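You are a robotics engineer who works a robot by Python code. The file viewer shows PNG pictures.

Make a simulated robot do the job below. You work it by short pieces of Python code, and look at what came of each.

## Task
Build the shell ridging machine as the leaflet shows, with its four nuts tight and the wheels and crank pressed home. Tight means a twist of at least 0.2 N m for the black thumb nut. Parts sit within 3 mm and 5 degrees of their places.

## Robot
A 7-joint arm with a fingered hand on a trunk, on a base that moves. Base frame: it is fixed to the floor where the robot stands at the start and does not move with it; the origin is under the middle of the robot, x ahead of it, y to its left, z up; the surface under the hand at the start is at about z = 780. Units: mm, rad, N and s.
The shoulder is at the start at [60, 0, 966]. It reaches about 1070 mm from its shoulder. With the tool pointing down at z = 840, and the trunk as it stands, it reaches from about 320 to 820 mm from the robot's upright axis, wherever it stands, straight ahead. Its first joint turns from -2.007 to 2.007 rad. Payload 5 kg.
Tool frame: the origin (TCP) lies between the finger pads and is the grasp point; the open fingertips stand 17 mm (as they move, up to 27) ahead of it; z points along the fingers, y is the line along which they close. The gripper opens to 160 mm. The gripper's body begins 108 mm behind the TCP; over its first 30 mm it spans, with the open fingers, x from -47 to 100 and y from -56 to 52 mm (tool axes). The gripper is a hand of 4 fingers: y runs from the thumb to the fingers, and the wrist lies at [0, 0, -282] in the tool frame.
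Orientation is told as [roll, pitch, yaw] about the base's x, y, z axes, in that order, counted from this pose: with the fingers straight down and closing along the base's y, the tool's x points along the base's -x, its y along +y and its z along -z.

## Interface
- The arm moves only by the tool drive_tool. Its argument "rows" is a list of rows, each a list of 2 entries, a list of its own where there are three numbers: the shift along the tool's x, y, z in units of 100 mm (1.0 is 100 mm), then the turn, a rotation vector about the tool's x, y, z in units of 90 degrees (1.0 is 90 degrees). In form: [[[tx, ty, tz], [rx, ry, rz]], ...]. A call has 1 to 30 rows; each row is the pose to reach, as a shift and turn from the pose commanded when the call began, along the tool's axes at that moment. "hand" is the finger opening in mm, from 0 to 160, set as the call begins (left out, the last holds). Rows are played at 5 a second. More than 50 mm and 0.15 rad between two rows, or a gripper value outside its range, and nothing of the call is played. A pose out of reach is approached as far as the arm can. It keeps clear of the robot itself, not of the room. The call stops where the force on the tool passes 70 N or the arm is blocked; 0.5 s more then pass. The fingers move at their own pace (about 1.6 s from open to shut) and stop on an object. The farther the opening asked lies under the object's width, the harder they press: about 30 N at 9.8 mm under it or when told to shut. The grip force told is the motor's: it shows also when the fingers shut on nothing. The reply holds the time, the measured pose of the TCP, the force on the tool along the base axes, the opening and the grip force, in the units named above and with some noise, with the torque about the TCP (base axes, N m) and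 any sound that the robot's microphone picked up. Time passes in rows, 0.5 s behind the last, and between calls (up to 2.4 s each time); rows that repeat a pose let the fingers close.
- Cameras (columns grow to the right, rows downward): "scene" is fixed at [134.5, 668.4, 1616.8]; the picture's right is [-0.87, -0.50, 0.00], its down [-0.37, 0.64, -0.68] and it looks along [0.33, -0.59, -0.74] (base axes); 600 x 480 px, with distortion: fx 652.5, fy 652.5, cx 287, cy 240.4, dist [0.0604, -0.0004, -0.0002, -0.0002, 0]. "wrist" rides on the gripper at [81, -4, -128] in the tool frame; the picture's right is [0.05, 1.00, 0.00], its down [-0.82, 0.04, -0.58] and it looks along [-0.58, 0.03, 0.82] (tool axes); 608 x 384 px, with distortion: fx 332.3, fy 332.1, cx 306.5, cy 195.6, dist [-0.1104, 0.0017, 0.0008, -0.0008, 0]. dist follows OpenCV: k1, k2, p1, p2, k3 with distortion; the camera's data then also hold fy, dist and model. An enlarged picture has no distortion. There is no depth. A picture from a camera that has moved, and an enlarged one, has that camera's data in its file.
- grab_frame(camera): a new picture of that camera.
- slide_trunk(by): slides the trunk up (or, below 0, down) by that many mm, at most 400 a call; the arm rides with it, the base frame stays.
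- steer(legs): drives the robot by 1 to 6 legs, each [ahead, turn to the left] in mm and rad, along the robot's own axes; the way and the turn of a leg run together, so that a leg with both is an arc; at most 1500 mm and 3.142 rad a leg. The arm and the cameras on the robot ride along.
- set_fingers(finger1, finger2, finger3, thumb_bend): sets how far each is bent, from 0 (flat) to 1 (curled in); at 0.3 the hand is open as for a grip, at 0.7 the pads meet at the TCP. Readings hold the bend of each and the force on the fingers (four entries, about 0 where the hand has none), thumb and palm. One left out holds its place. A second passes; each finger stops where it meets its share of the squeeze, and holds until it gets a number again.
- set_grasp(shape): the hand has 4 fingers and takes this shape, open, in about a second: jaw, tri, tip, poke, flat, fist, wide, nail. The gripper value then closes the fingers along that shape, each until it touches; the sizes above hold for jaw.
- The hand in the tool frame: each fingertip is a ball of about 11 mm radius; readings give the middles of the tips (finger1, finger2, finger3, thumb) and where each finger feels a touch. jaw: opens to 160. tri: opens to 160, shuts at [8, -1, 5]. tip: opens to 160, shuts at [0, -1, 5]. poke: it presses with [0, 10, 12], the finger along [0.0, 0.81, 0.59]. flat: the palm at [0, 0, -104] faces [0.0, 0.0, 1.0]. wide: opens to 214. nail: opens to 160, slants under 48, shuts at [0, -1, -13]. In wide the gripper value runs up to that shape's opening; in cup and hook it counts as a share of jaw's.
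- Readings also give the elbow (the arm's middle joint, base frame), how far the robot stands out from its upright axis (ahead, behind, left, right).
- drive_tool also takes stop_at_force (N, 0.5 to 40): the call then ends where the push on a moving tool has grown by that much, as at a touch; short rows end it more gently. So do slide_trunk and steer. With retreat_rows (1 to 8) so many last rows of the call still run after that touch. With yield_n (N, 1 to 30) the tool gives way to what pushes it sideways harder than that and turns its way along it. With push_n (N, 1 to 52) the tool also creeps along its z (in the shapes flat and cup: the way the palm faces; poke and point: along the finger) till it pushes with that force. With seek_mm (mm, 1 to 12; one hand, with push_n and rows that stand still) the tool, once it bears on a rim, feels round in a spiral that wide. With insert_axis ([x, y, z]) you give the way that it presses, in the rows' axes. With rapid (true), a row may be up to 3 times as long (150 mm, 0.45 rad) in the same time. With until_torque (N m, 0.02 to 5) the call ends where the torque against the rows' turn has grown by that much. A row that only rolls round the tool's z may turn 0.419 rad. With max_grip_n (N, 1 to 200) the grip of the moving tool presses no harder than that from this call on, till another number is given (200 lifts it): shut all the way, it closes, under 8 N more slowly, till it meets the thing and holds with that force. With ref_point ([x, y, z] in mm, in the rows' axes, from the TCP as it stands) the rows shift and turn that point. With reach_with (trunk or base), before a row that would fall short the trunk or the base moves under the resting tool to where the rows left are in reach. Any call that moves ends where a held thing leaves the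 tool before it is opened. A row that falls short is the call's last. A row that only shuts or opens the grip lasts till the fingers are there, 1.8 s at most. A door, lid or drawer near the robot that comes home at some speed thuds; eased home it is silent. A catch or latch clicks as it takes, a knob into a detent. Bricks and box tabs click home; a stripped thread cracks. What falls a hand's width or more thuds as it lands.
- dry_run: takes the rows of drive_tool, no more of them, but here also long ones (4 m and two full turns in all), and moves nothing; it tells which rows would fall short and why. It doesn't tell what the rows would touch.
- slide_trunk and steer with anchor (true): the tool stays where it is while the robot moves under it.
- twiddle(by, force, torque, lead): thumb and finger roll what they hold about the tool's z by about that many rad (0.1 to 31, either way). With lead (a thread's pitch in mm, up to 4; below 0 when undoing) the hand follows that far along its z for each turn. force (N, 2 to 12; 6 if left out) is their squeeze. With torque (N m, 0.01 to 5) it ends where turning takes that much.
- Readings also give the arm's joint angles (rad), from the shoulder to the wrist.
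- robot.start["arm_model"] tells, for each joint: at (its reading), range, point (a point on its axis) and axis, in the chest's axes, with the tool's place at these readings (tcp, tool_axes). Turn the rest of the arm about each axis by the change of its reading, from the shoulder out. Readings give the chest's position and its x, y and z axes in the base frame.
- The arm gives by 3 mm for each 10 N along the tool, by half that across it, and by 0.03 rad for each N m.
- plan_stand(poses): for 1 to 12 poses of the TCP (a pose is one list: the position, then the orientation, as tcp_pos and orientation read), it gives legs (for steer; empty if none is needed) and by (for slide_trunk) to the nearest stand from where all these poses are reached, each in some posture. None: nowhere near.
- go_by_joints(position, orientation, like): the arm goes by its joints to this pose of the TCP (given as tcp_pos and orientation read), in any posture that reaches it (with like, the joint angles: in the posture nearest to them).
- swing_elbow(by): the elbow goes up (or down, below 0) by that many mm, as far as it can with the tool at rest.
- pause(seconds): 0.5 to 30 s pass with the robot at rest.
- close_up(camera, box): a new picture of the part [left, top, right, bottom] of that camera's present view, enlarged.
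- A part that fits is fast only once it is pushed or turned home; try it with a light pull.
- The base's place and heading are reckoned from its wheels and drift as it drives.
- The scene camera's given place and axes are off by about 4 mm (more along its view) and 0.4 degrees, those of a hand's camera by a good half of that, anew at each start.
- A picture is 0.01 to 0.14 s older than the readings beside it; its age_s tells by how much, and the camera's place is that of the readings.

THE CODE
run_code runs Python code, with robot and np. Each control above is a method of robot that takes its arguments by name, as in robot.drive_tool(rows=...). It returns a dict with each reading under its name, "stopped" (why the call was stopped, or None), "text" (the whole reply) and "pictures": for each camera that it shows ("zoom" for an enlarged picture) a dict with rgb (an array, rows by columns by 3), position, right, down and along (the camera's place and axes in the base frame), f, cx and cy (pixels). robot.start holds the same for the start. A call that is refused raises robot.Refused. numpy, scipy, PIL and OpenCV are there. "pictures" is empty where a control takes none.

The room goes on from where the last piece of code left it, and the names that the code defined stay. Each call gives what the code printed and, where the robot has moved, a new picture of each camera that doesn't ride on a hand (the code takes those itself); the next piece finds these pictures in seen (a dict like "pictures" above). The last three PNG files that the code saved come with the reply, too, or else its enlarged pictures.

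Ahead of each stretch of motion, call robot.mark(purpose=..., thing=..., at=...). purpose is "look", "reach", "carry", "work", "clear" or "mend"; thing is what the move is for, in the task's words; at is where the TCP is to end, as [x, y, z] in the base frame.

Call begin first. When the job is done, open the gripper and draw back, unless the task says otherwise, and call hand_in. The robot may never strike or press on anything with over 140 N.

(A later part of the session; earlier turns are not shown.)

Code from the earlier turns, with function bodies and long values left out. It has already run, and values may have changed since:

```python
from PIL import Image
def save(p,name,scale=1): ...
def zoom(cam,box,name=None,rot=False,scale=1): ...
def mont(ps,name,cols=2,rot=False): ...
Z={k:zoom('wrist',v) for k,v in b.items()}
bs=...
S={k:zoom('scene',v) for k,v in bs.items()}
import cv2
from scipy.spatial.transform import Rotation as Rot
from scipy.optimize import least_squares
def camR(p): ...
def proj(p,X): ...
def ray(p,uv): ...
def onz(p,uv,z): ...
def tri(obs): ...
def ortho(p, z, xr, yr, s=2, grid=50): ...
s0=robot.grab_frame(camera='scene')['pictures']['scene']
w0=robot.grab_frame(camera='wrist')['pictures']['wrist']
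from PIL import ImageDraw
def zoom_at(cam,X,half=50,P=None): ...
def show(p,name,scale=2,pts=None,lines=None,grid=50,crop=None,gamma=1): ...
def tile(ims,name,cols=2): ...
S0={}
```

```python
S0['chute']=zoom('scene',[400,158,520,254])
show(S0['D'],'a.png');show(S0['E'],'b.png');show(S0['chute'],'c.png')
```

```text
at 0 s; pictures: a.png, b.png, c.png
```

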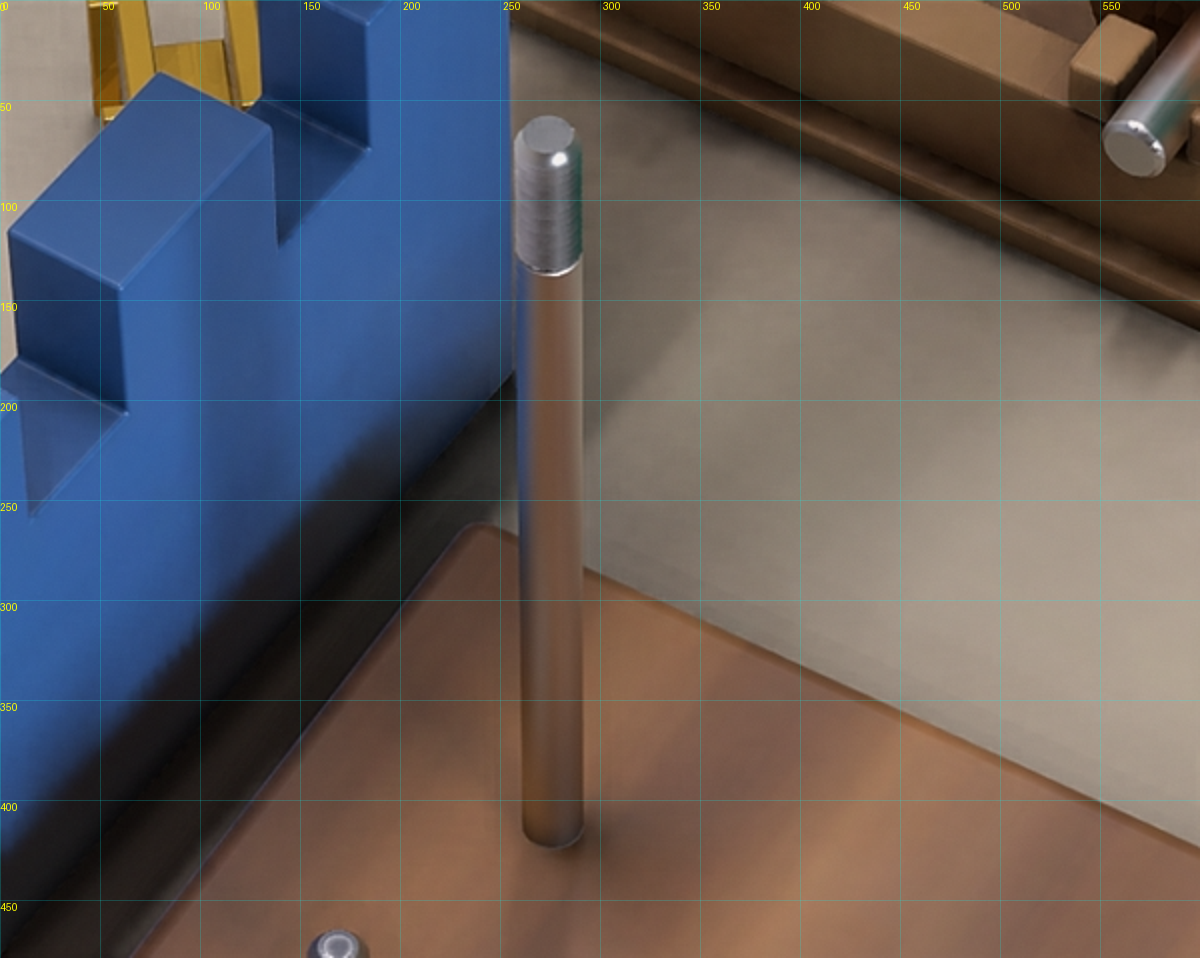

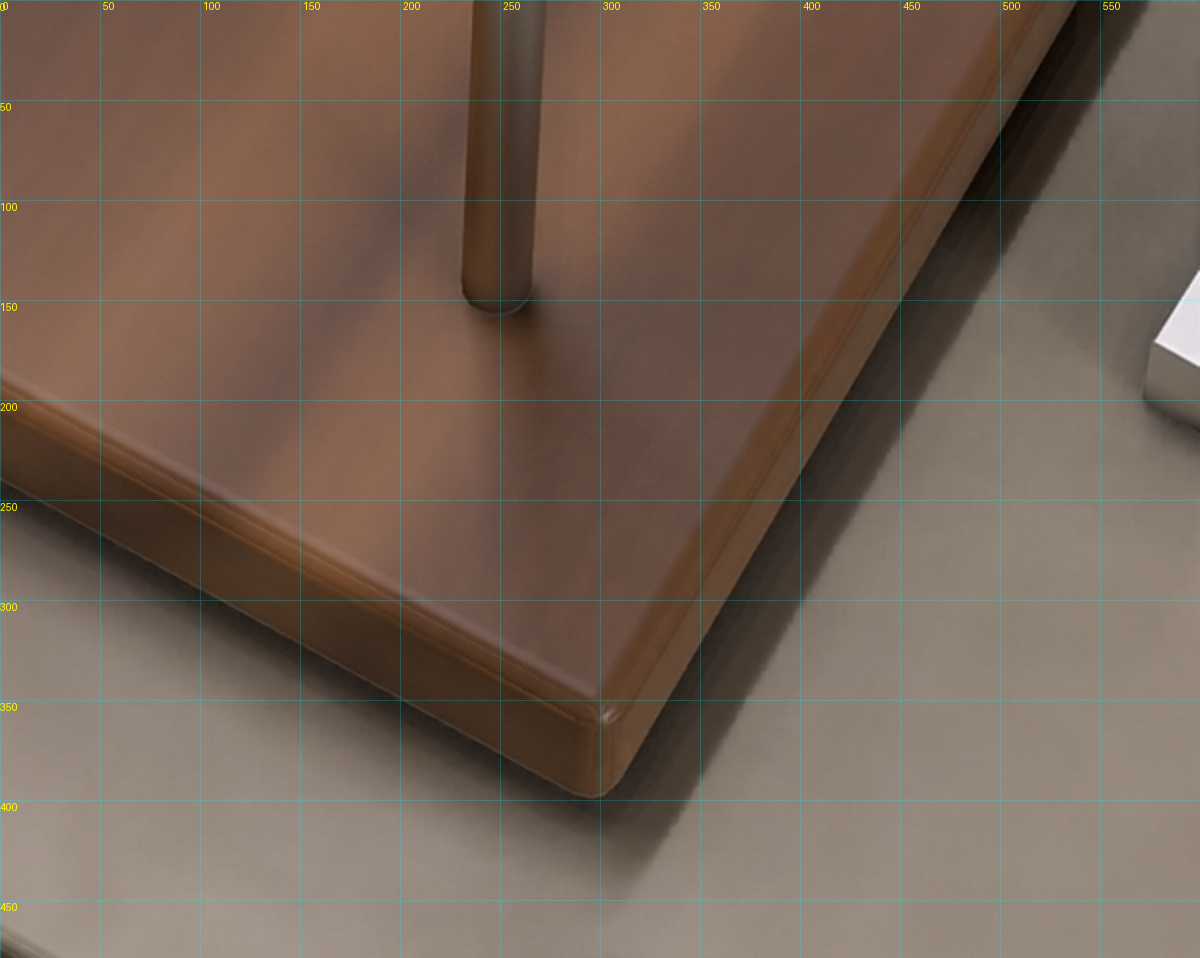

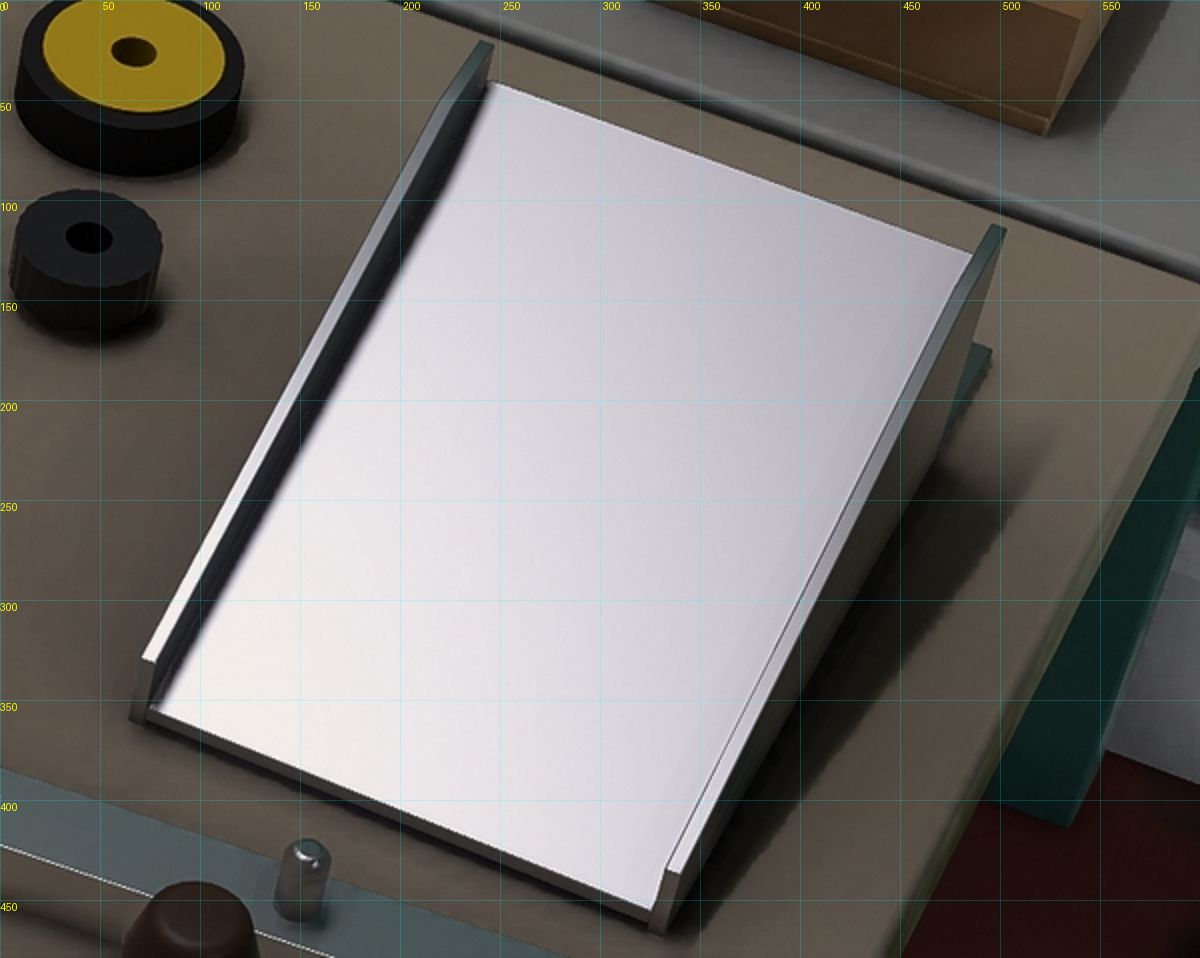

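```python
def D(x,y,s=2,crop=(0,0)): return ((x+.5)/s-.5+crop[0],(y+.5)/s-.5+crop[1])
def vert(p,uvb,uvt,zb):
    B=onz(p,uvb,zb); v=ray(p,uvt); o=np.array(p['position'])
    t=np.dot(B[:2]-o[:2],v[:2])/np.dot(v[:2],v[:2]); T=o+t*v
    return B,T
print('plate corner',vert(S0['E'],D(598,800),D(603,708),780))
zp=798
for k,b_,t_ in [('A',(542,792),(473,121)),('B',(497,765),(527,112)),('C',(524,789),(607,106)),('D',(553,826),(548,134))]:
    print(k,*vert(S0[k],D(*b_),D(*t_),zp))
print('pin1',*vert(S0['A'],D(663,526),D(658,458),zp)); print('pin2',*vert(S0['A'],D(879,236),D(876,168),zp))
c=S0['chute']
print('front L',*vert(c,D(129,720),D(142,658),780)); print('front R',*vert(c,D(667,934),D(683,873),780))
print('rear R',*vert(c,D(937,467),D(1007,229),780))
print('tab R',onz(c,D(992,350),783))
for z in (830,835,840): print(z,onz(c,D(479,40),z),onz(c,D(1007,229),z))
```

```text
plate corner (array([289.63, 307.5 , 780.  ]), array([289.9 , 307.61, 802.77]))
A [442.88 264.52 798.  ] [443.1  264.68 933.48]
B [325.22 266.22 798.  ] [325.82 266.51 934.02]
C [323.25 136.34 798.  ] [324.03 136.62 933.11]
D [440.76 134.9  798.  ] [441.14 135.12 932.96]
pin1 [450.28 225.06 798.  ] [450.28 225.06 812.89]
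pin2 [449.51 174.22 798.  ] [449.57 174.26 812.64]
front L [ 335.04 -127.32  780.  ] [ 335.   -127.33  795.78]
front R [ 235.73 -125.98  780.  ] [ 236.13 -125.93  795.43]
rear R [ 231.04 -260.    780.  ] [ 232.22 -259.88  838.24]
tab R [ 231.46 -291.91  783.  ]
830 [ 333.1  -271.82  830.  ] [ 233.25 -269.71  830.  ]
835 [ 331.84 -265.85  835.  ] [ 232.62 -263.74  835.  ]
840 [ 330.57 -259.87  840.  ] [ 232.   -257.78  840.  ]
at 0 s; pictures: none, as the robot has not moved
```

```python
S0['f1']=zoom('scene',[190,215,325,323]); S0['roll']=zoom('scene',[275,162,405,266]); S0['f2']=zoom('scene',[255,65,355,145])
show(S0['f1'],'a.png');show(S0['roll'],'b.png');show(S0['f2'],'c.png')
```

```text
at 0 s; pictures: a.png, b.png, c.png
```

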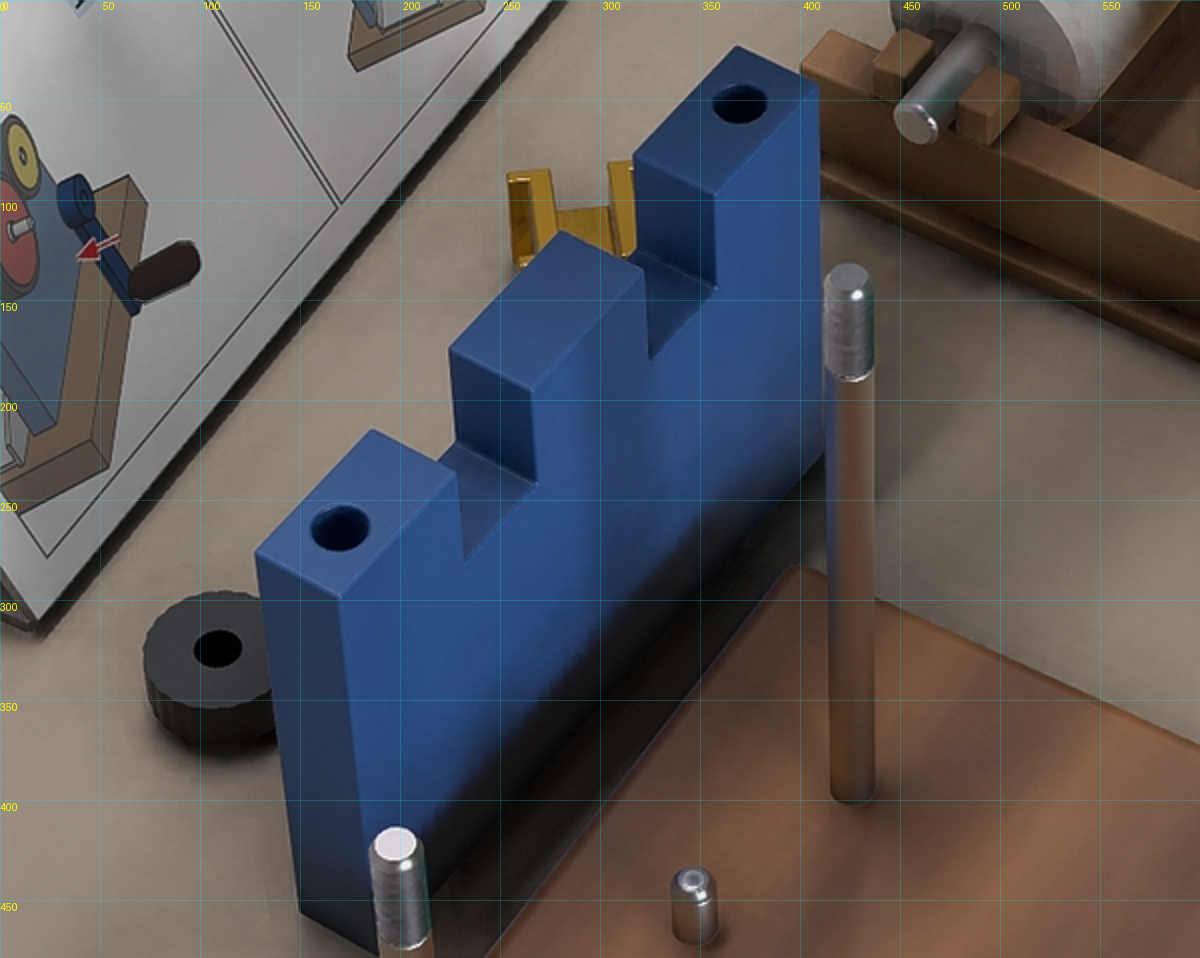

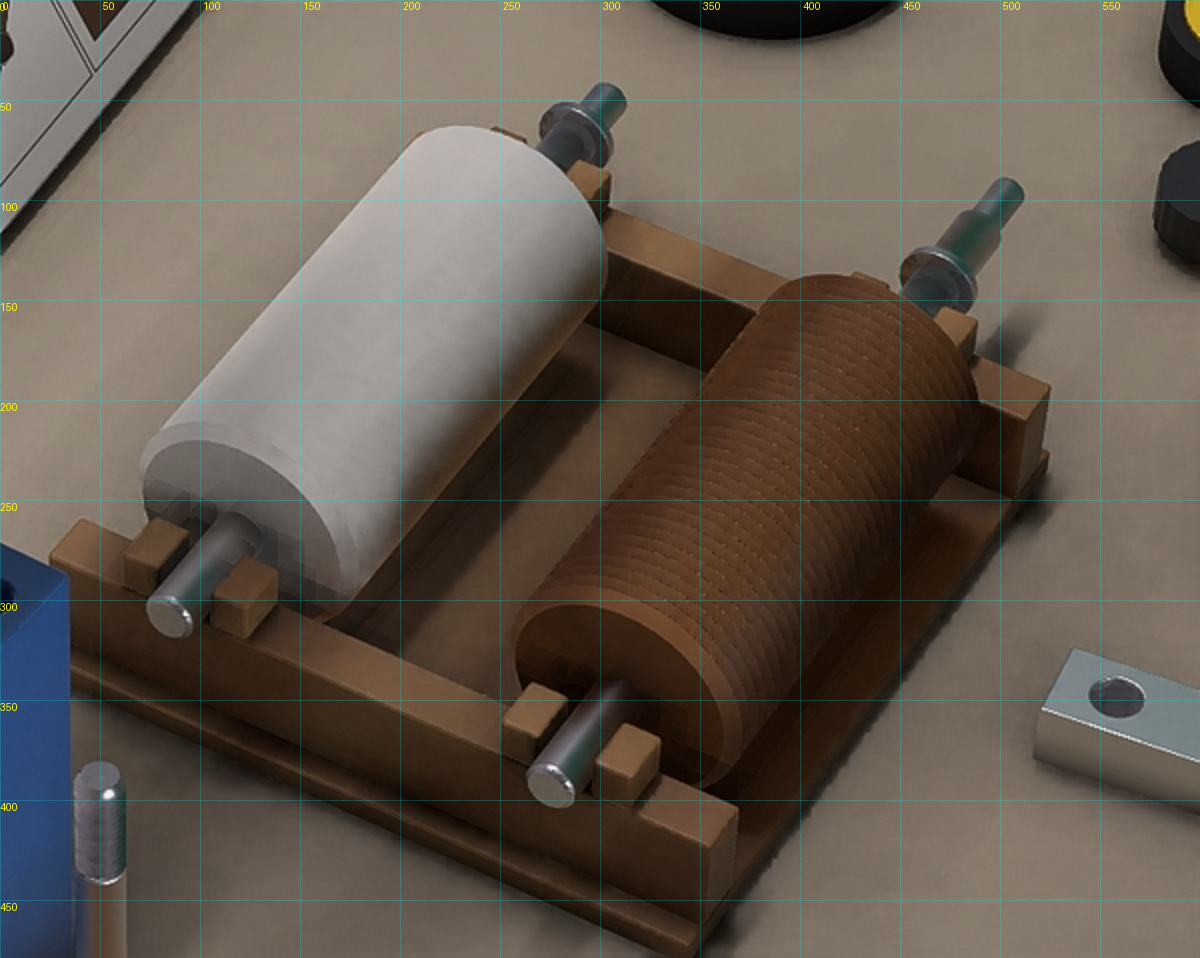

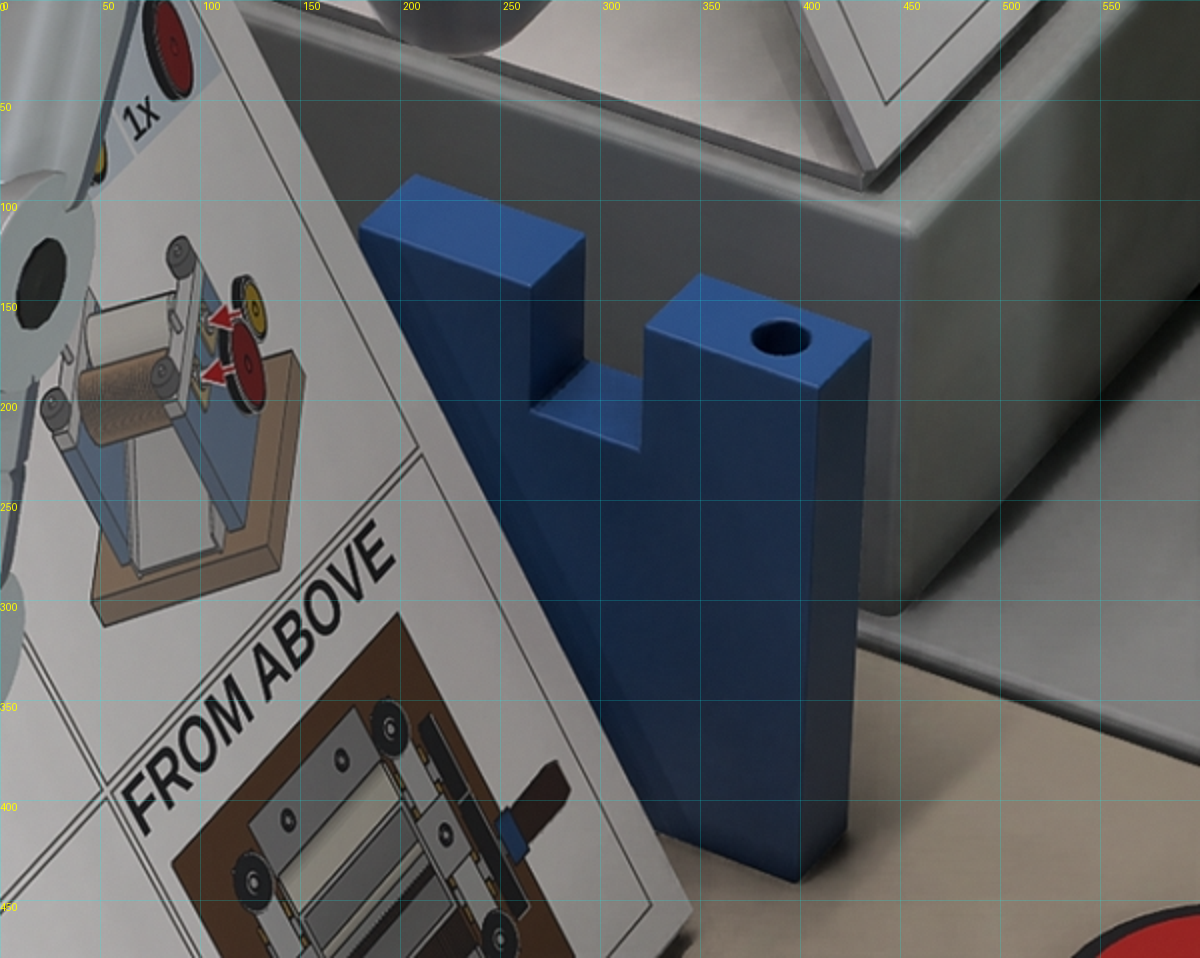

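```python
W0={}
W0['f1']=zoom('wrist',[325,0,525,126]); W0['f2']=zoom('wrist',[0,70,200,200]); W0['roll']=zoom('wrist',[40,0,300,164])
show(W0['f1'],'a.png');show(W0['f2'],'b.png');show(W0['roll'],'c.png')
```

```text
at 0 s; pictures: a.png, b.png, c.png
```

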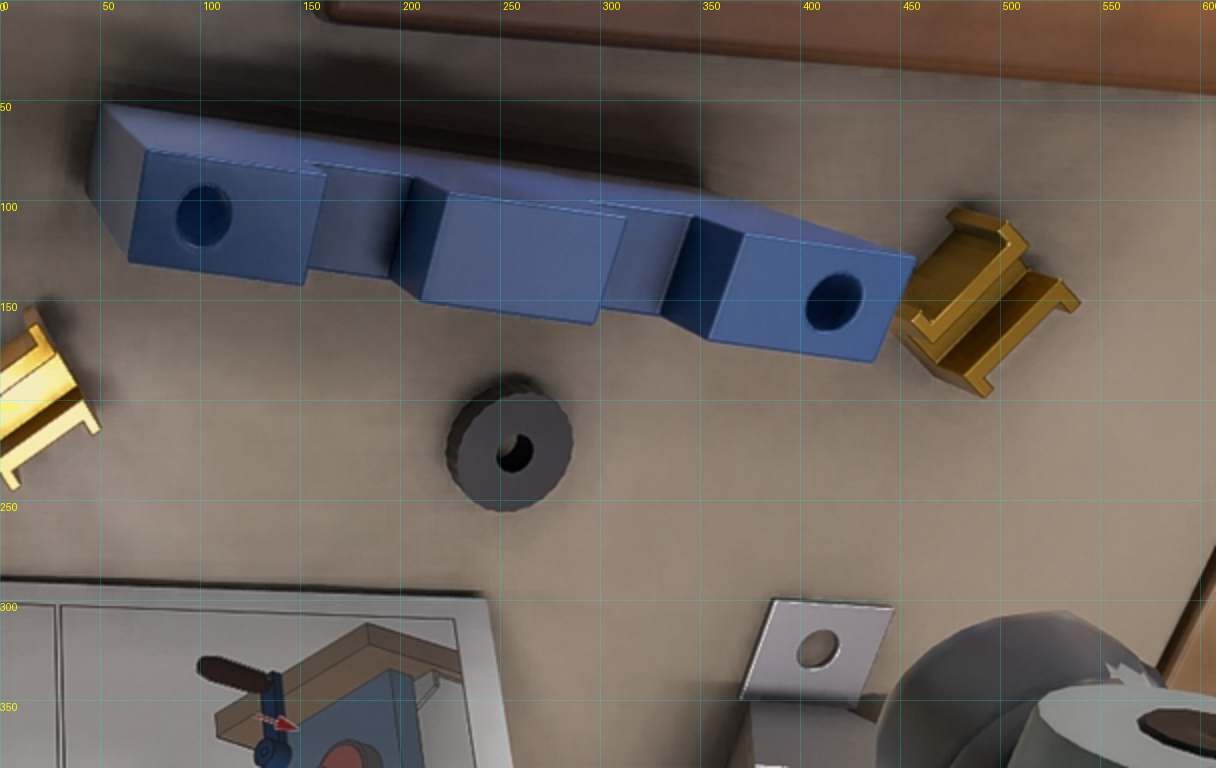

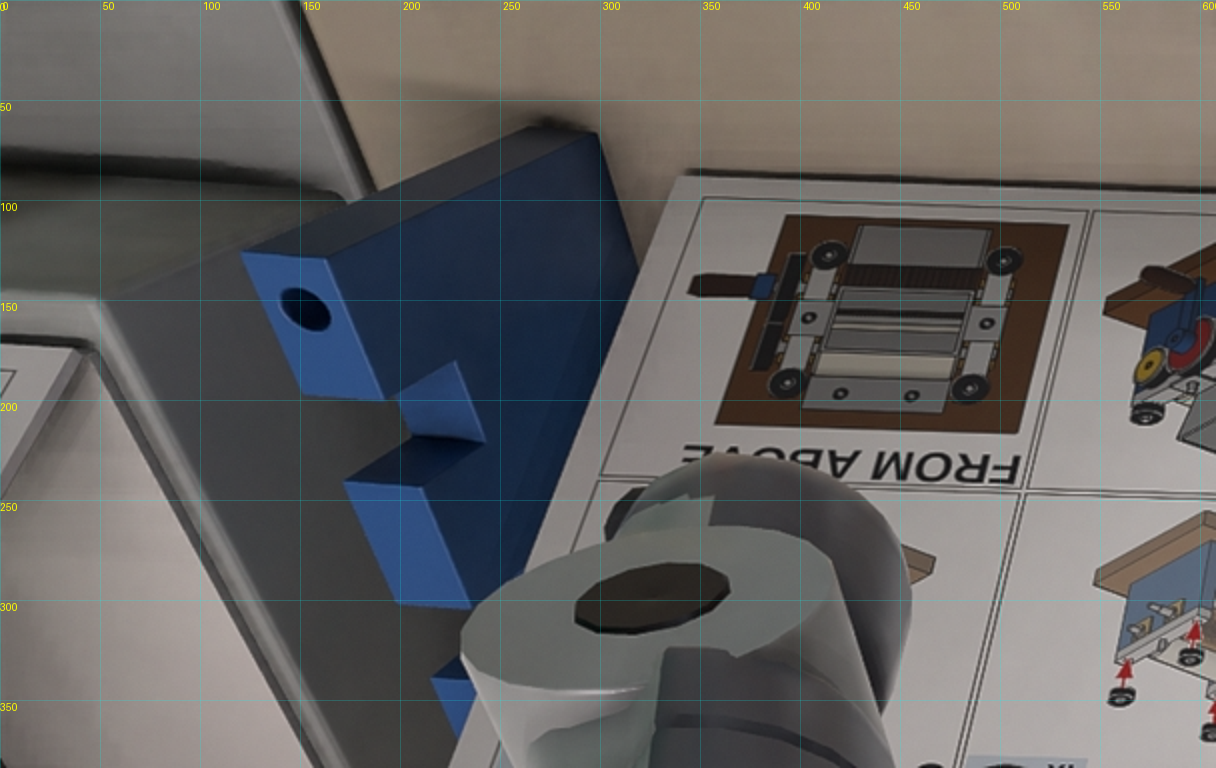

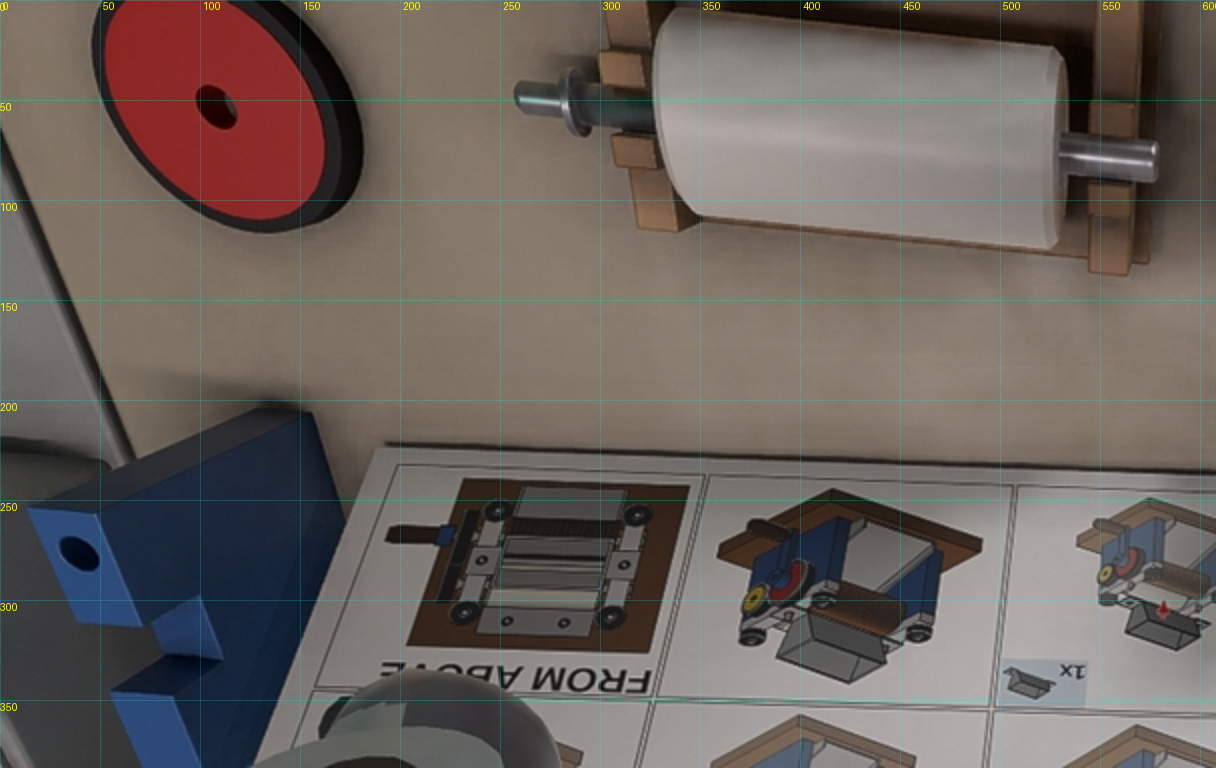

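```python
for k,p in W0.items(): print(k,p['position'],np.round(p['along'],4),np.round(p['right'],4),p['f'])
OBS=[]
def ob(name,p,x,y,cam,s=2,crop=(0,0)): OBS.append((name,cam,p,D(x,y,s,crop)))
pairs={'f1_hL':('f1',(340,528),(834,301)),'f1_hR':('f1',(739,104),(204,216)),
'f1_c1':('f1',(255,552),(875,362)),'f1_c2':('f1',(340,598),(915,256)),'f1_c3':('f1',(737,46),(128,262)),'f1_c4':('f1',(818,86),(146,150)),
'f1_s1':('f1',(372,429),(708,339)),'f1_s2':('f1',(456,473),(746,234)),'f1_s3':('f1',(449,348),(594,324)),'f1_s4':('f1',(531,390),(626,217)),
'f1_s5':('f1',(560,230),(420,299)),'f1_s6':('f1',(643,270),(449,193)),'f1_s7':('f1',(633,153),(303,285)),'f1_s8':('f1',(715,194),(326,175)),
'f1_b1':('f1',(537,484),(590,201)),'f1_b2':('f1',(717,289),(303,161)),
'nutA':('f1',(217,648),(515,453)),
'f2_h':('f2',(781,337),(306,309)),'f2_c1':('f2',(819,387),(327,258)),'f2_c2':('f2',(871,333),(241,251)),'f2_s1':('f2',(645,327),(385,400)),'f2_s2':('f2',(699,273),(302,394)),
'f2_s3':('f2',(530,286),(423,487)),'f2_s4':('f2',(585,234),(344,481)),'f2_b1':('f2',(795,883),(597,133)),'f2_b2':('f2',(530,409),(486,442)),'f2_b3':('f2',(640,451),(457,361)),
'w_end':('roll',(169,616),(1158,162))}
for n,(k,a,b_) in pairs.items():
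    ob(n,S0[k],*a,'scene');ob(n,W0[k],*b_,'wrist')
    print(n,*tri([(S0[k],D(*a)),(W0[k],D(*b_))]))
```

```text
f1 [ 463.9   12.2 1215.9] [ 0.57  0.03 -0.82] [-0.05  1.    0.  ] 851.3
f2 [ 463.9   12.2 1215.9] [ 0.57  0.03 -0.82] [-0.05  1.    0.  ] 805.7
roll [ 463.9   12.2 1215.9] [ 0.57  0.03 -0.82] [-0.05  1.    0.  ] 644.2
f1_hL [511.63 180.35 875.05] [0.8 0.8]
f1_hR [503.8   63.51 874.65] [0.8 0.8]
f1_c1 [521.24 191.61 874.98] [0.6 0.6]
f1_c2 [503.68 192.53 874.64] [0.81 0.81]
f1_c3 [511.8   50.87 874.05] [0.69 0.69]
f1_c4 [494.22  52.04 873.86] [0.83 0.83]
f1_s1 [519.04 159.43 874.75] [0.69 0.69]
f1_s2 [501.54 160.7  874.95] [0.64 0.64]
f1_s3 [517.58 137.67 874.72] [0.66 0.66]
f1_s4 [500.23 138.68 874.69] [0.9 0.9]
f1_s5 [515.32 104.91 874.54] [0.92 0.92]
f1_s6 [497.91 106.15 875.06] [0.74 0.74]
f1_s7 [513.93  83.06 874.67] [0.76 0.76]
f1_s8 [496.43  84.11 874.44] [0.88 0.88]
f1_b1 [500.01 139.62 851.19] [0.53 0.53]
f1_b2 [496.5   84.45 849.93] [0.74 0.74]
nutA [559.96 158.14 788.4 ] [0.56 0.56]
f2_h [ 610.85 -299.26  867.17] [1.23 1.23]
f2_c1 [ 598.03 -287.8   868.98] [1.17 1.17]
f2_c2 [ 597.52 -305.55  868.93] [1.38 1.38]
f2_s1 [ 633.24 -293.6   864.61] [0.96 0.96]
f2_s2 [ 633.34 -313.01  863.54] [1.15 1.15]
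f2_s3 [ 655.76 -294.8   864.08] [0.7 0.7]
f2_s4 [ 656.02 -314.46  862.52] [0.81 0.81]
f2_b1 [ 598.38 -288.22  767.02] [0.99 0.99]
f2_b2 [ 655.12 -294.44  840.22] [0.76 0.76]
f2_b3 [ 632.97 -292.12  841.2 ] [0.75 0.75]
w_end [505.45  -3.56 807.45] [0.57 0.57]
at 0 s; pictures: none, as the robot has not moved
```

```python
R0=np.diag([-1.,1,-1])
def o2R(o): return Rot.from_euler('xyz',o).as_matrix()@R0
def R2o(R): return Rot.from_matrix(R@R0.T).as_euler('xyz')
def Ryaw(deg): return o2R([0,0,np.radians(deg)])
AM=robot.start['arm_model']
def fk_chest(q):
    R=np.eye(3);t=np.zeros(3);pts=[];axs=[]
    for i in range(7):
        a=np.array(AM['axis'][i]);a=a/np.linalg.norm(a);p=np.array(AM['point'][i])
        pts.append(R@p+t);axs.append(R@a)
        Ri=Rot.from_rotvec(a*(q[i]-AM['at'][i])).as_matrix()
        t=R@(p-Ri@p)+t;R=R@Ri
    return R@np.array(AM['tcp'])+t,R@np.array(AM['tool_axes']).T,np.array(pts),np.array(axs)
pi=np.pi
poses={'chute':[283,-225,815,0,0,-pi/2],'chuteP':[400,200,835,0,0,0],'f1':[508,122,865,0,0,-pi/2],'f2':[670,-290,865,0,0,0],'f2up':[670,-290,1050,0,0,0],'fP':[383,265,1030,0,0,0],
'b1':[240,35,800,0,0,0],'b4':[790,252,800,0,0,0],'bar1':[248,155,795,0,0,-pi/2],'bar2':[293,-90,795,0,0,0],'nut1':[240,-18,795,0,0,0],'hop':[680,255,820,0,0,0],
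'nutP':[324,136,930,0,0,0]}
Rh=np.array([[0,0,1.],[1,0,0],[0,1,0]]).T; print(np.linalg.det(Rh),R2o(Rh))
poses['horiz']=[354,100,878,*R2o(Rh)]
for k,v in poses.items():
    r=robot.plan_stand(poses=[v]); print(k,r['text'][:300] if isinstance(r,dict) else r)
r=robot.plan_stand(poses=[v for k,v in poses.items() if k not in('b4','f2up')]); print(r)
r=robot.plan_stand(poses=[v for k,v in poses.items() if k not in('f1','chuteP')]); print(r)
```

```text
solution.py:74: UserWarning: Gimbal lock detected. Setting third angle to zero since it is not possible to uniquely determine all angles.
1.0 [1.57 1.57 0.  ]
chute legs: []
by: 0.0
chuteP legs: []
by: 0.0
f1 legs: []
by: 0.0
f2 legs: [[75.0, 0.0]]
by: 100.0
f2up legs: [[75.0, 0.0]]
by: 200.0
fP legs: []
by: 0.0
b1 legs: [[0.0, 0.785], [-106.1, 0.0], [0.0, -0.785]]
by: 0.0
b4 legs: [[75.0, 0.0]]
by: 100.0
bar1 legs: []
by: -100.0
bar2 legs: []
by: -100.0
nut1 legs: [[-75.0, 0.0]]
by: -100.0
hop legs: [[75.0, 0.0]]
by: 100.0
nutP legs: []
by: 0.0
horiz legs: []
by: 0.0
{'stopped': None, 'text': 'legs: []\nby: 400.0', 'legs': [], 'by': 400.0, 'pictures': {}}
{'stopped': None, 'text': 'legs: None\nby: None', 'legs': None, 'by': None, 'pictures': {}}
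at 0 s; pictures: scene
```

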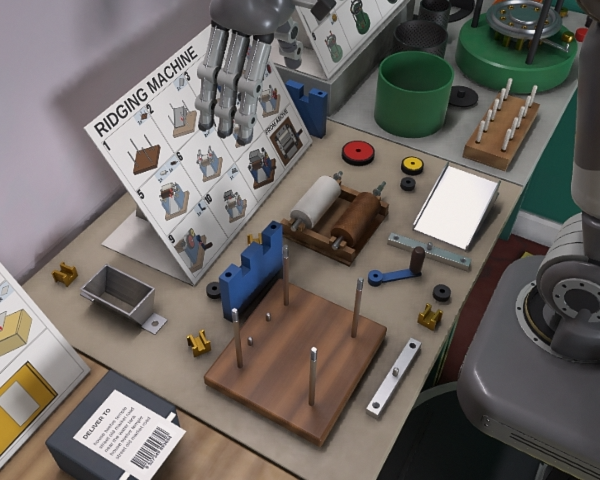

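```python
ST={'cmd_p':np.array(robot.start['tcp_pos'],float),'cmd_R':o2R(robot.start['orientation']),'last':robot.start}
def rows_to(targets,p0=None,Rs=None):
    p0=ST['cmd_p'] if p0 is None else p0; Rs=ST['cmd_R'] if Rs is None else Rs
    return [[list(map(float,Rs.T@(np.asarray(p)-p0)/100)),list(map(float,Rot.from_matrix(Rs.T@R).as_rotvec()/(pi/2)))] for p,R in targets]
for k in ['f2','b4','hop','b1','bar1','chute']:
    v=poses[k]
    r=robot.dry_run(rows=rows_to([(v[:3],o2R(v[3:]))])); print(k,r['text'])
print(r.keys())
LIM=np.array(AM['range'])
def ik(p,R,chest,q0,w=0.02):
    def f(q):
        t,Rr,_,_=fk_chest(q)
        return np.r_[(t+chest-p),300*Rot.from_matrix(Rr@R.T).as_rotvec(),w*30*(q-q0)]
    s=least_squares(f,np.clip(q0,LIM[:,0]+1e-3,LIM[:,1]-1e-3),bounds=(LIM[:,0],LIM[:,1]))
    return s.x,np.linalg.norm(s.fun[:6])
q0=np.array(AM['at'])
for dz in (0,200,400):
    ch=np.array([0.3,-2.3,967.1+dz]); print('dz',dz)
    for k,v in poses.items():
        q,e=ik(np.array(v[:3]),o2R(v[3:]),ch,q0); print('  ',k,q,round(e,1),fk_chest(q)[2][3]+ch)
```

```text
f2 every row is in reach
fingertips at the last pose, as now bent (base frame): [[638.0, -200.0, 859.0], [668.0, -200.0, 859.0], [698.0, -200.0, 859.0], [668.0, -382.0, 862.0]]
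b4 every row is in reach
fingertips at the last pose, as now bent (base frame): [[758.0, 342.0, 793.0], [788.0, 342.0, 793.0], [818.0, 342.0, 793.0], [788.0, 160.0, 796.0]]
hop every row is in reach
fingertips at the last pose, as now bent (base frame): [[648.0, 345.0, 813.0], [678.0, 345.0, 813.0], [708.0, 345.0, 813.0], [678.0, 163.0, 816.0]]
b1 would fall short: row 1 (row 1: joint 4 at its end (1 is at the shoulder); short by 86.0 mm and 0.0 rad; the last pose is in reach with the trunk moved by -150.0 mm; with reach_with the robot looks for a place from which the rows are in reach)
fingertips at the last pose, as now bent (base frame): [[208.0, 126.0, 793.0], [238.0, 126.0, 793.0], [268.0, 125.0, 793.0], [238.0, -56.0, 796.0]]
bar1 would fall short: row 1 (row 1: joint 4 at its end (1 is at the shoulder); short by 50.0 mm and 0.175 rad; the last pose is in reach with the trunk moved by -100.0 mm; with reach_with the robot looks for a place from which the rows are in reach)
fingertips at the last pose, as now bent (base frame): [[336.0, 185.0, 788.0], [336.0, 155.0, 788.0], [336.0, 125.0, 788.0], [154.0, 156.0, 791.0]]
chute every row is in reach
fingertips at the last pose, as now bent (base frame): [[371.0, -195.0, 809.0], [371.0, -225.0, 809.0], [371.0, -255.0, 809.0], [189.0, -224.0, 812.0]]
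dict_keys(['stopped', 'text', 'every row is in reach', 'fingertips at the last pose, as now bent (base frame)', 'pictures'])
dz 0
   chute [ 0.52 -0.06 -0.26  2.44 -0.25  0.89 -1.  ] 0.0 [  67.08  -16.66 1353.8 ]
   chuteP [-0.21  0.1   0.33  2.2  -0.3   0.99 -1.27] 0.0 [ 128.56   28.3  1346.85]
   f1 [-0.24  0.21  0.02  1.96 -0.31  1.14 -0.04] 0.0 [ 173.49   29.74 1335.73]
   f2 [ 0.49  0.74  0.08  1.14 -0.5   1.51 -2.42] 0.0 [ 316.   -133.11 1225.35]
   f2up [ 0.45  0.78  0.02  0.59 -0.8   2.22 -2.8 ] 0.0 [ 328.67 -129.4  1214.14]
   fP [-0.22 -0.04  0.45  1.81 -0.47  1.63 -1.39] 0.0 [  74.68   21.39 1353.27]
   b1 [-1.09 -0.31 -0.8   2.57 -0.55  1.11 -1.38] 62.4 [  40.12  -95.7  1341.93]
   b4 [-0.32  1.25  0.07  0.34 -0.67  1.88 -1.83] 0.0 [ 418.32  121.61 1049.81]
   bar1 [ 0.48 -0.31  1.07  2.57  0.12  0.95  0.04] 21.7 [ -15.51   77.48 1338.93]
   bar2 [-0.58 -0.22 -0.88  2.57 -0.47  0.9  -1.93] 17.7 [  26.23  -57.16 1348.68]
   nut1 [-0.88 -0.31 -0.88  2.57 -0.57  1.1  -1.65] 66.1 [  20.76  -92.72 1341.2 ]
   hop [-0.3   0.76  0.16  1.22 -0.51  1.38 -1.51] 0.0 [ 339.17   92.63 1218.35]
   nutP [-0.05 -0.31  0.35  2.31 -0.25  1.33 -1.61] 0.0 [ -25.84    9.33 1344.71]
   horiz [ 0.42  0.61 -0.13  2.4   0.33  2.11 -2.21] 0.0 [ 287.94 -108.42 1260.6 ]
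dz 200
   chute [ 0.65  0.53 -0.14  2.49  0.44  0.17 -1.29] 0.0 [ 236.6  -143.36 1480.46]
   chuteP [-0.52  0.54  0.02  2.28 -0.12  0.37 -1.11] 0.0 [ 260.93  115.48 1476.72]
   f1 [-0.61  0.6  -0.4   2.07  0.28  0.64 -0.27] 0.0 [ 271.87  129.98 1463.4 ]
   f2 [ 0.52  0.97  0.13  1.26 -0.42  1.08 -2.23] 0.0 [ 357.2  -164.93 1353.17]
   f2up [ 0.49  0.75  0.08  1.16 -0.48  1.47 -2.4 ] 0.0 [ 318.09 -134.88 1422.35]
   fP [-0.34  0.16  0.37  2.14 -0.34  0.99 -1.08] 0.0 [ 146.83   46.64 1541.21]
   b1 [-1.24  1.12 -1.    2.57  1.31  1.07 -3.  ] 70.7 [ 205.28  327.43 1314.32]
   b4 [-0.3   1.45  0.13  0.45 -0.56  1.47 -1.63] 0.0 [ 428.41  120.51 1171.76]
   bar1 [-1.95  1.51 -1.21  2.57  1.3   1.6  -1.1 ] 27.5 [ -51.7   372.04 1174.53]
   bar2 [ 0.47  0.6   0.1   2.57 -1.01  0.08 -0.98] 23.6 [ 283.48 -108.97 1463.81]
   nut1 [-0.34  0.71 -0.42  2.57  1.24  0.34 -3.  ] 71.2 [ 328.69   78.37 1434.1 ]
   hop [-0.32  1.03  0.13  1.27 -0.4   0.99 -1.36] 0.0 [ 391.48  113.46 1331.59]
   nutP [-0.21  0.12  0.27  2.55 -0.21  0.54 -1.17] 0.0 [ 140.24   28.43 1544.52]
   horiz [ 0.5   1.19 -0.05  2.12  0.47  1.85 -2.33] 0.0 [ 387.03 -180.25 1271.73]
dz 400
   chute [ 0.85  1.15  0.06  2.23  0.29 -0.28 -0.98] 0.0 [ 303.25 -277.31 1487.75]
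   chuteP [-0.53  1.09  0.01  2.07  0.24 -0.01 -1.27] 0.0 [ 370.59  181.36 1510.23]
   f1 [-0.49  1.07 -0.25  1.91  0.83  0.32 -0.6 ] 0.0 [ 378.35  160.38 1517.94]
   f2 [ 0.53  1.35  0.16  1.07 -0.45  0.85 -2.12] 0.0 [ 395.73 -189.19 1412.64]
   f2up [ 0.52  0.99  0.13  1.26 -0.42  1.05 -2.21] 0.0 [ 360.78 -167.52 1544.99]
   fP [-0.68  0.58  0.01  2.21 -0.11  0.41 -0.98] 0.0 [ 249.3   154.76 1666.77]
   b1 [-0.07  1.33  0.07  2.45  0.31 -0.74 -1.38] 0.0 [ 442.71   29.11 1420.71]
   b4 [-0.31  1.83  0.22  0.2  -0.58  1.23 -1.55] 30.1 [ 402.92  118.24 1228.41]
   bar1 [-0.26  1.32  0.29  2.34  0.71 -0.66  0.04] 0.0 [ 426.67  110.31 1426.17]
   bar2 [ 0.32  1.25 -0.03  2.33  0.05 -0.5  -1.7 ] 0.0 [ 419.37 -119.71 1449.81]
   nut1 [ 0.14  1.34  0.02  2.44  0.23 -0.75 -1.53] 0.0 [ 441.26  -51.54 1414.97]
   hop [-0.33  1.44  0.11  1.01 -0.38  0.82 -1.31] 0.0 [ 424.84  130.58 1376.53]
   nutP [-0.43  0.8   0.04  2.46  0.26 -0.14 -1.3 ] 0.0 [ 334.96  129.25 1606.55]
   horiz [ 0.61  1.72  0.05  1.61  0.44  1.72 -2.22] 0.0 [ 369.16 -215.43 1271.39]
at 0 s; pictures: scene
```

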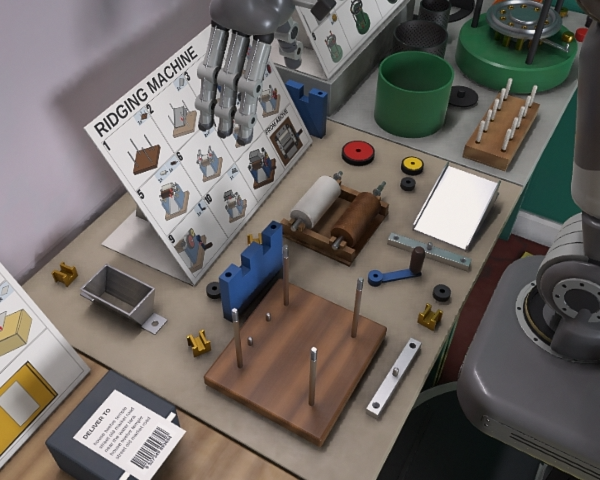

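```python
for n,a,b_ in [('BL',(195,284),(412,94)),('BR',(312,143.5),(101,88)),('TL',(83.5,127.5),(447,338))]:
    print(n,*tri([(s0,a),(w0,b_)]))
print('box corner',*tri([(S0['f2'],D(912,225)),(W0['f2'],D(100,300))]))
print('nb leaflet',*tri([(S0['f2'],D(875,172)),(W0['f2'],D(92,352))]))
S0['l1']=zoom('scene',[70,100,220,220]);S0['l2']=zoom('scene',[130,195,255,295]);W0['l']=zoom('wrist',[0,170,300,360])
show(S0['l1'],'a.png');show(S0['l2'],'b.png');show(W0['l'],'c.png',gamma=0.7)
```

```text
BL [596.22 161.85 780.37] [0.55 0.55]
BR [ 611.54 -274.34  759.47] [1.52 1.52]
TL [ 751.25  165.61 1041.  ] [0.25 0.25]
box corner [ 618.1  -361.76  849.68] [1.07 1.07]
nb leaflet [ 629.4  -368.    852.61] [0.28 0.28]
at 0 s; pictures: a.png, b.png, c.png
```

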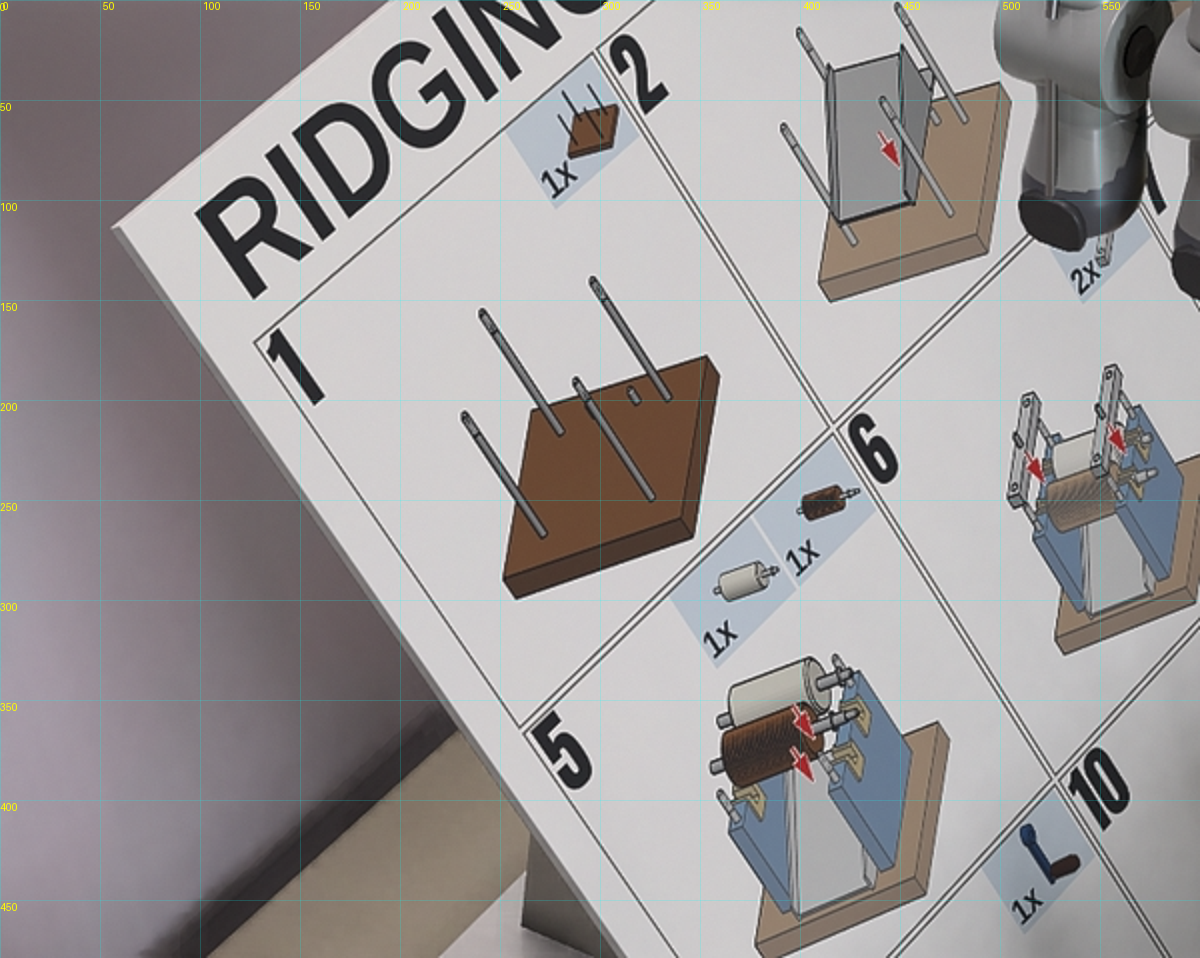

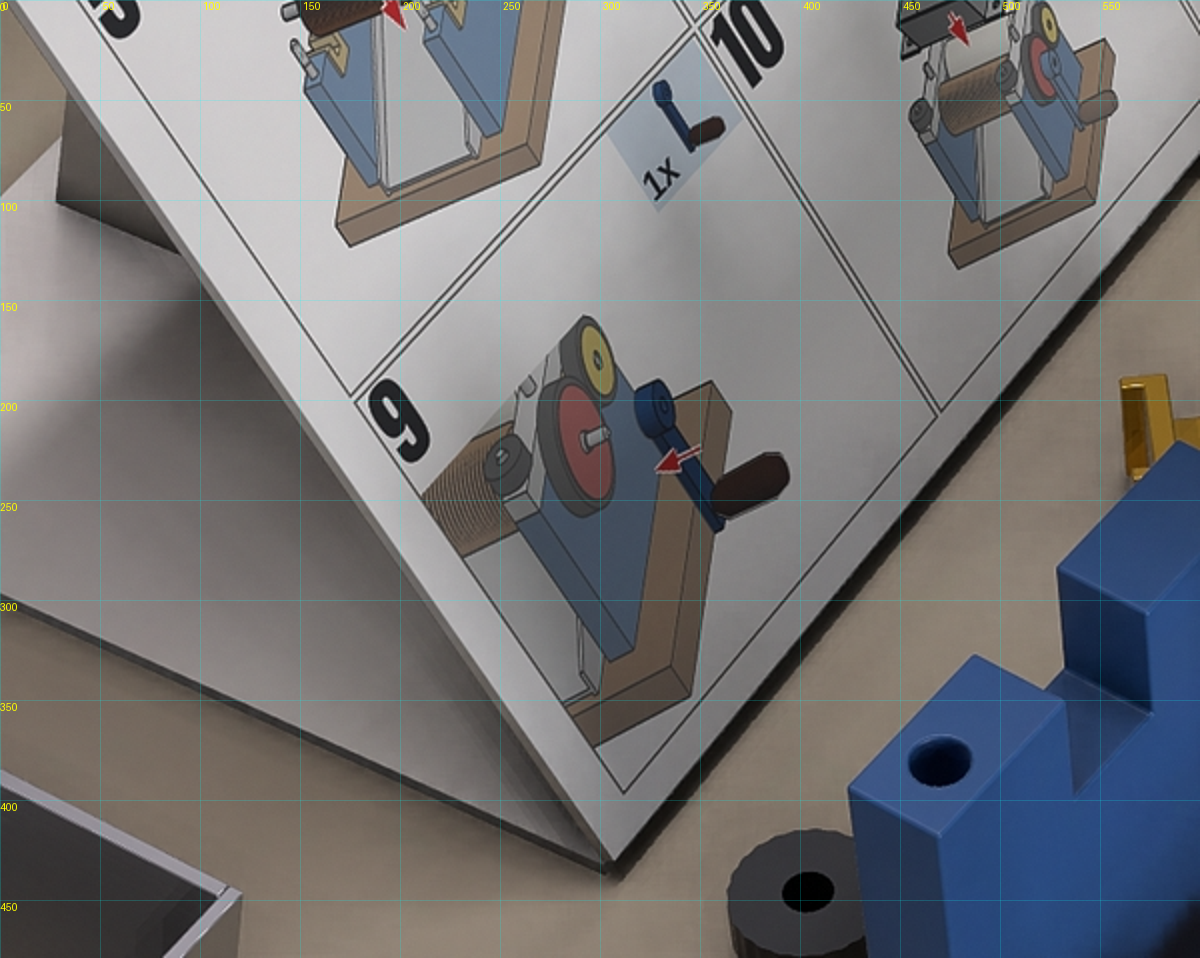

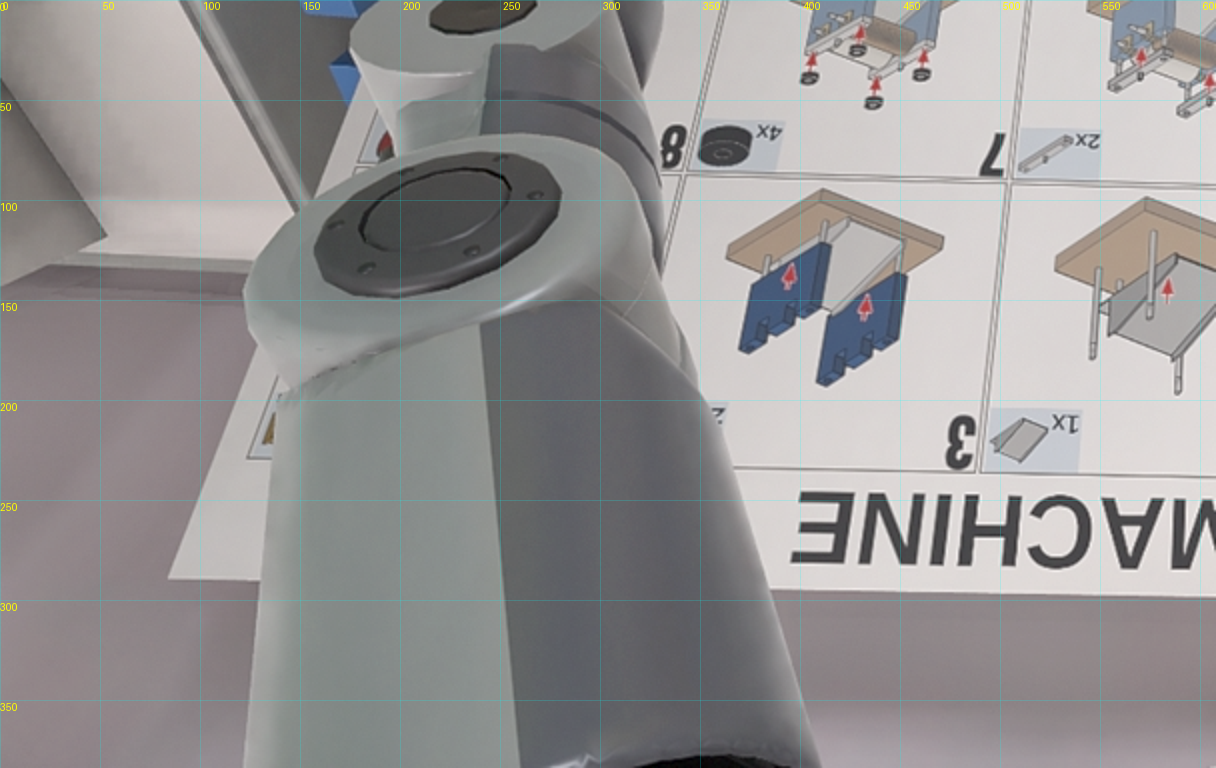

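```python
def rectify(p,O,ex,ey,ur,vr,s):
    us=np.arange(ur[0],ur[1],1/s);vs=np.arange(vr[1],vr[0],-1/s)
    U,V=np.meshgrid(us,vs)
    P=O+U.reshape(-1,1)*ex+V.reshape(-1,1)*ey
    uv=proj(p,P).astype(np.float32).reshape(len(vs),len(us),2)
    return cv2.remap(np.asarray(p['rgb']).astype(np.uint8),uv[...,0],uv[...,1],cv2.INTER_CUBIC)
O=np.array([597,163,782.]);ex=np.array([0.012,-1,0]);ey=np.array([0.5,0.006,0.866])
def bright(a,g=0.6): return (255*(a/255.)**g).astype(np.uint8)
Image.fromarray(bright(rectify(Z[12],O,ex,ey,(305,425),(0,100),10))).save('a.png')
Image.fromarray(bright(rectify(Z[2],O,ex,ey,(100,215),(175,275),10),0.9)).save('b.png')
Image.fromarray(bright(rectify(Z[11],O,ex,ey,(205,320),(0,100),10))).save('c.png')
```

```text
at 0 s; pictures: a.png, b.png, c.png
```

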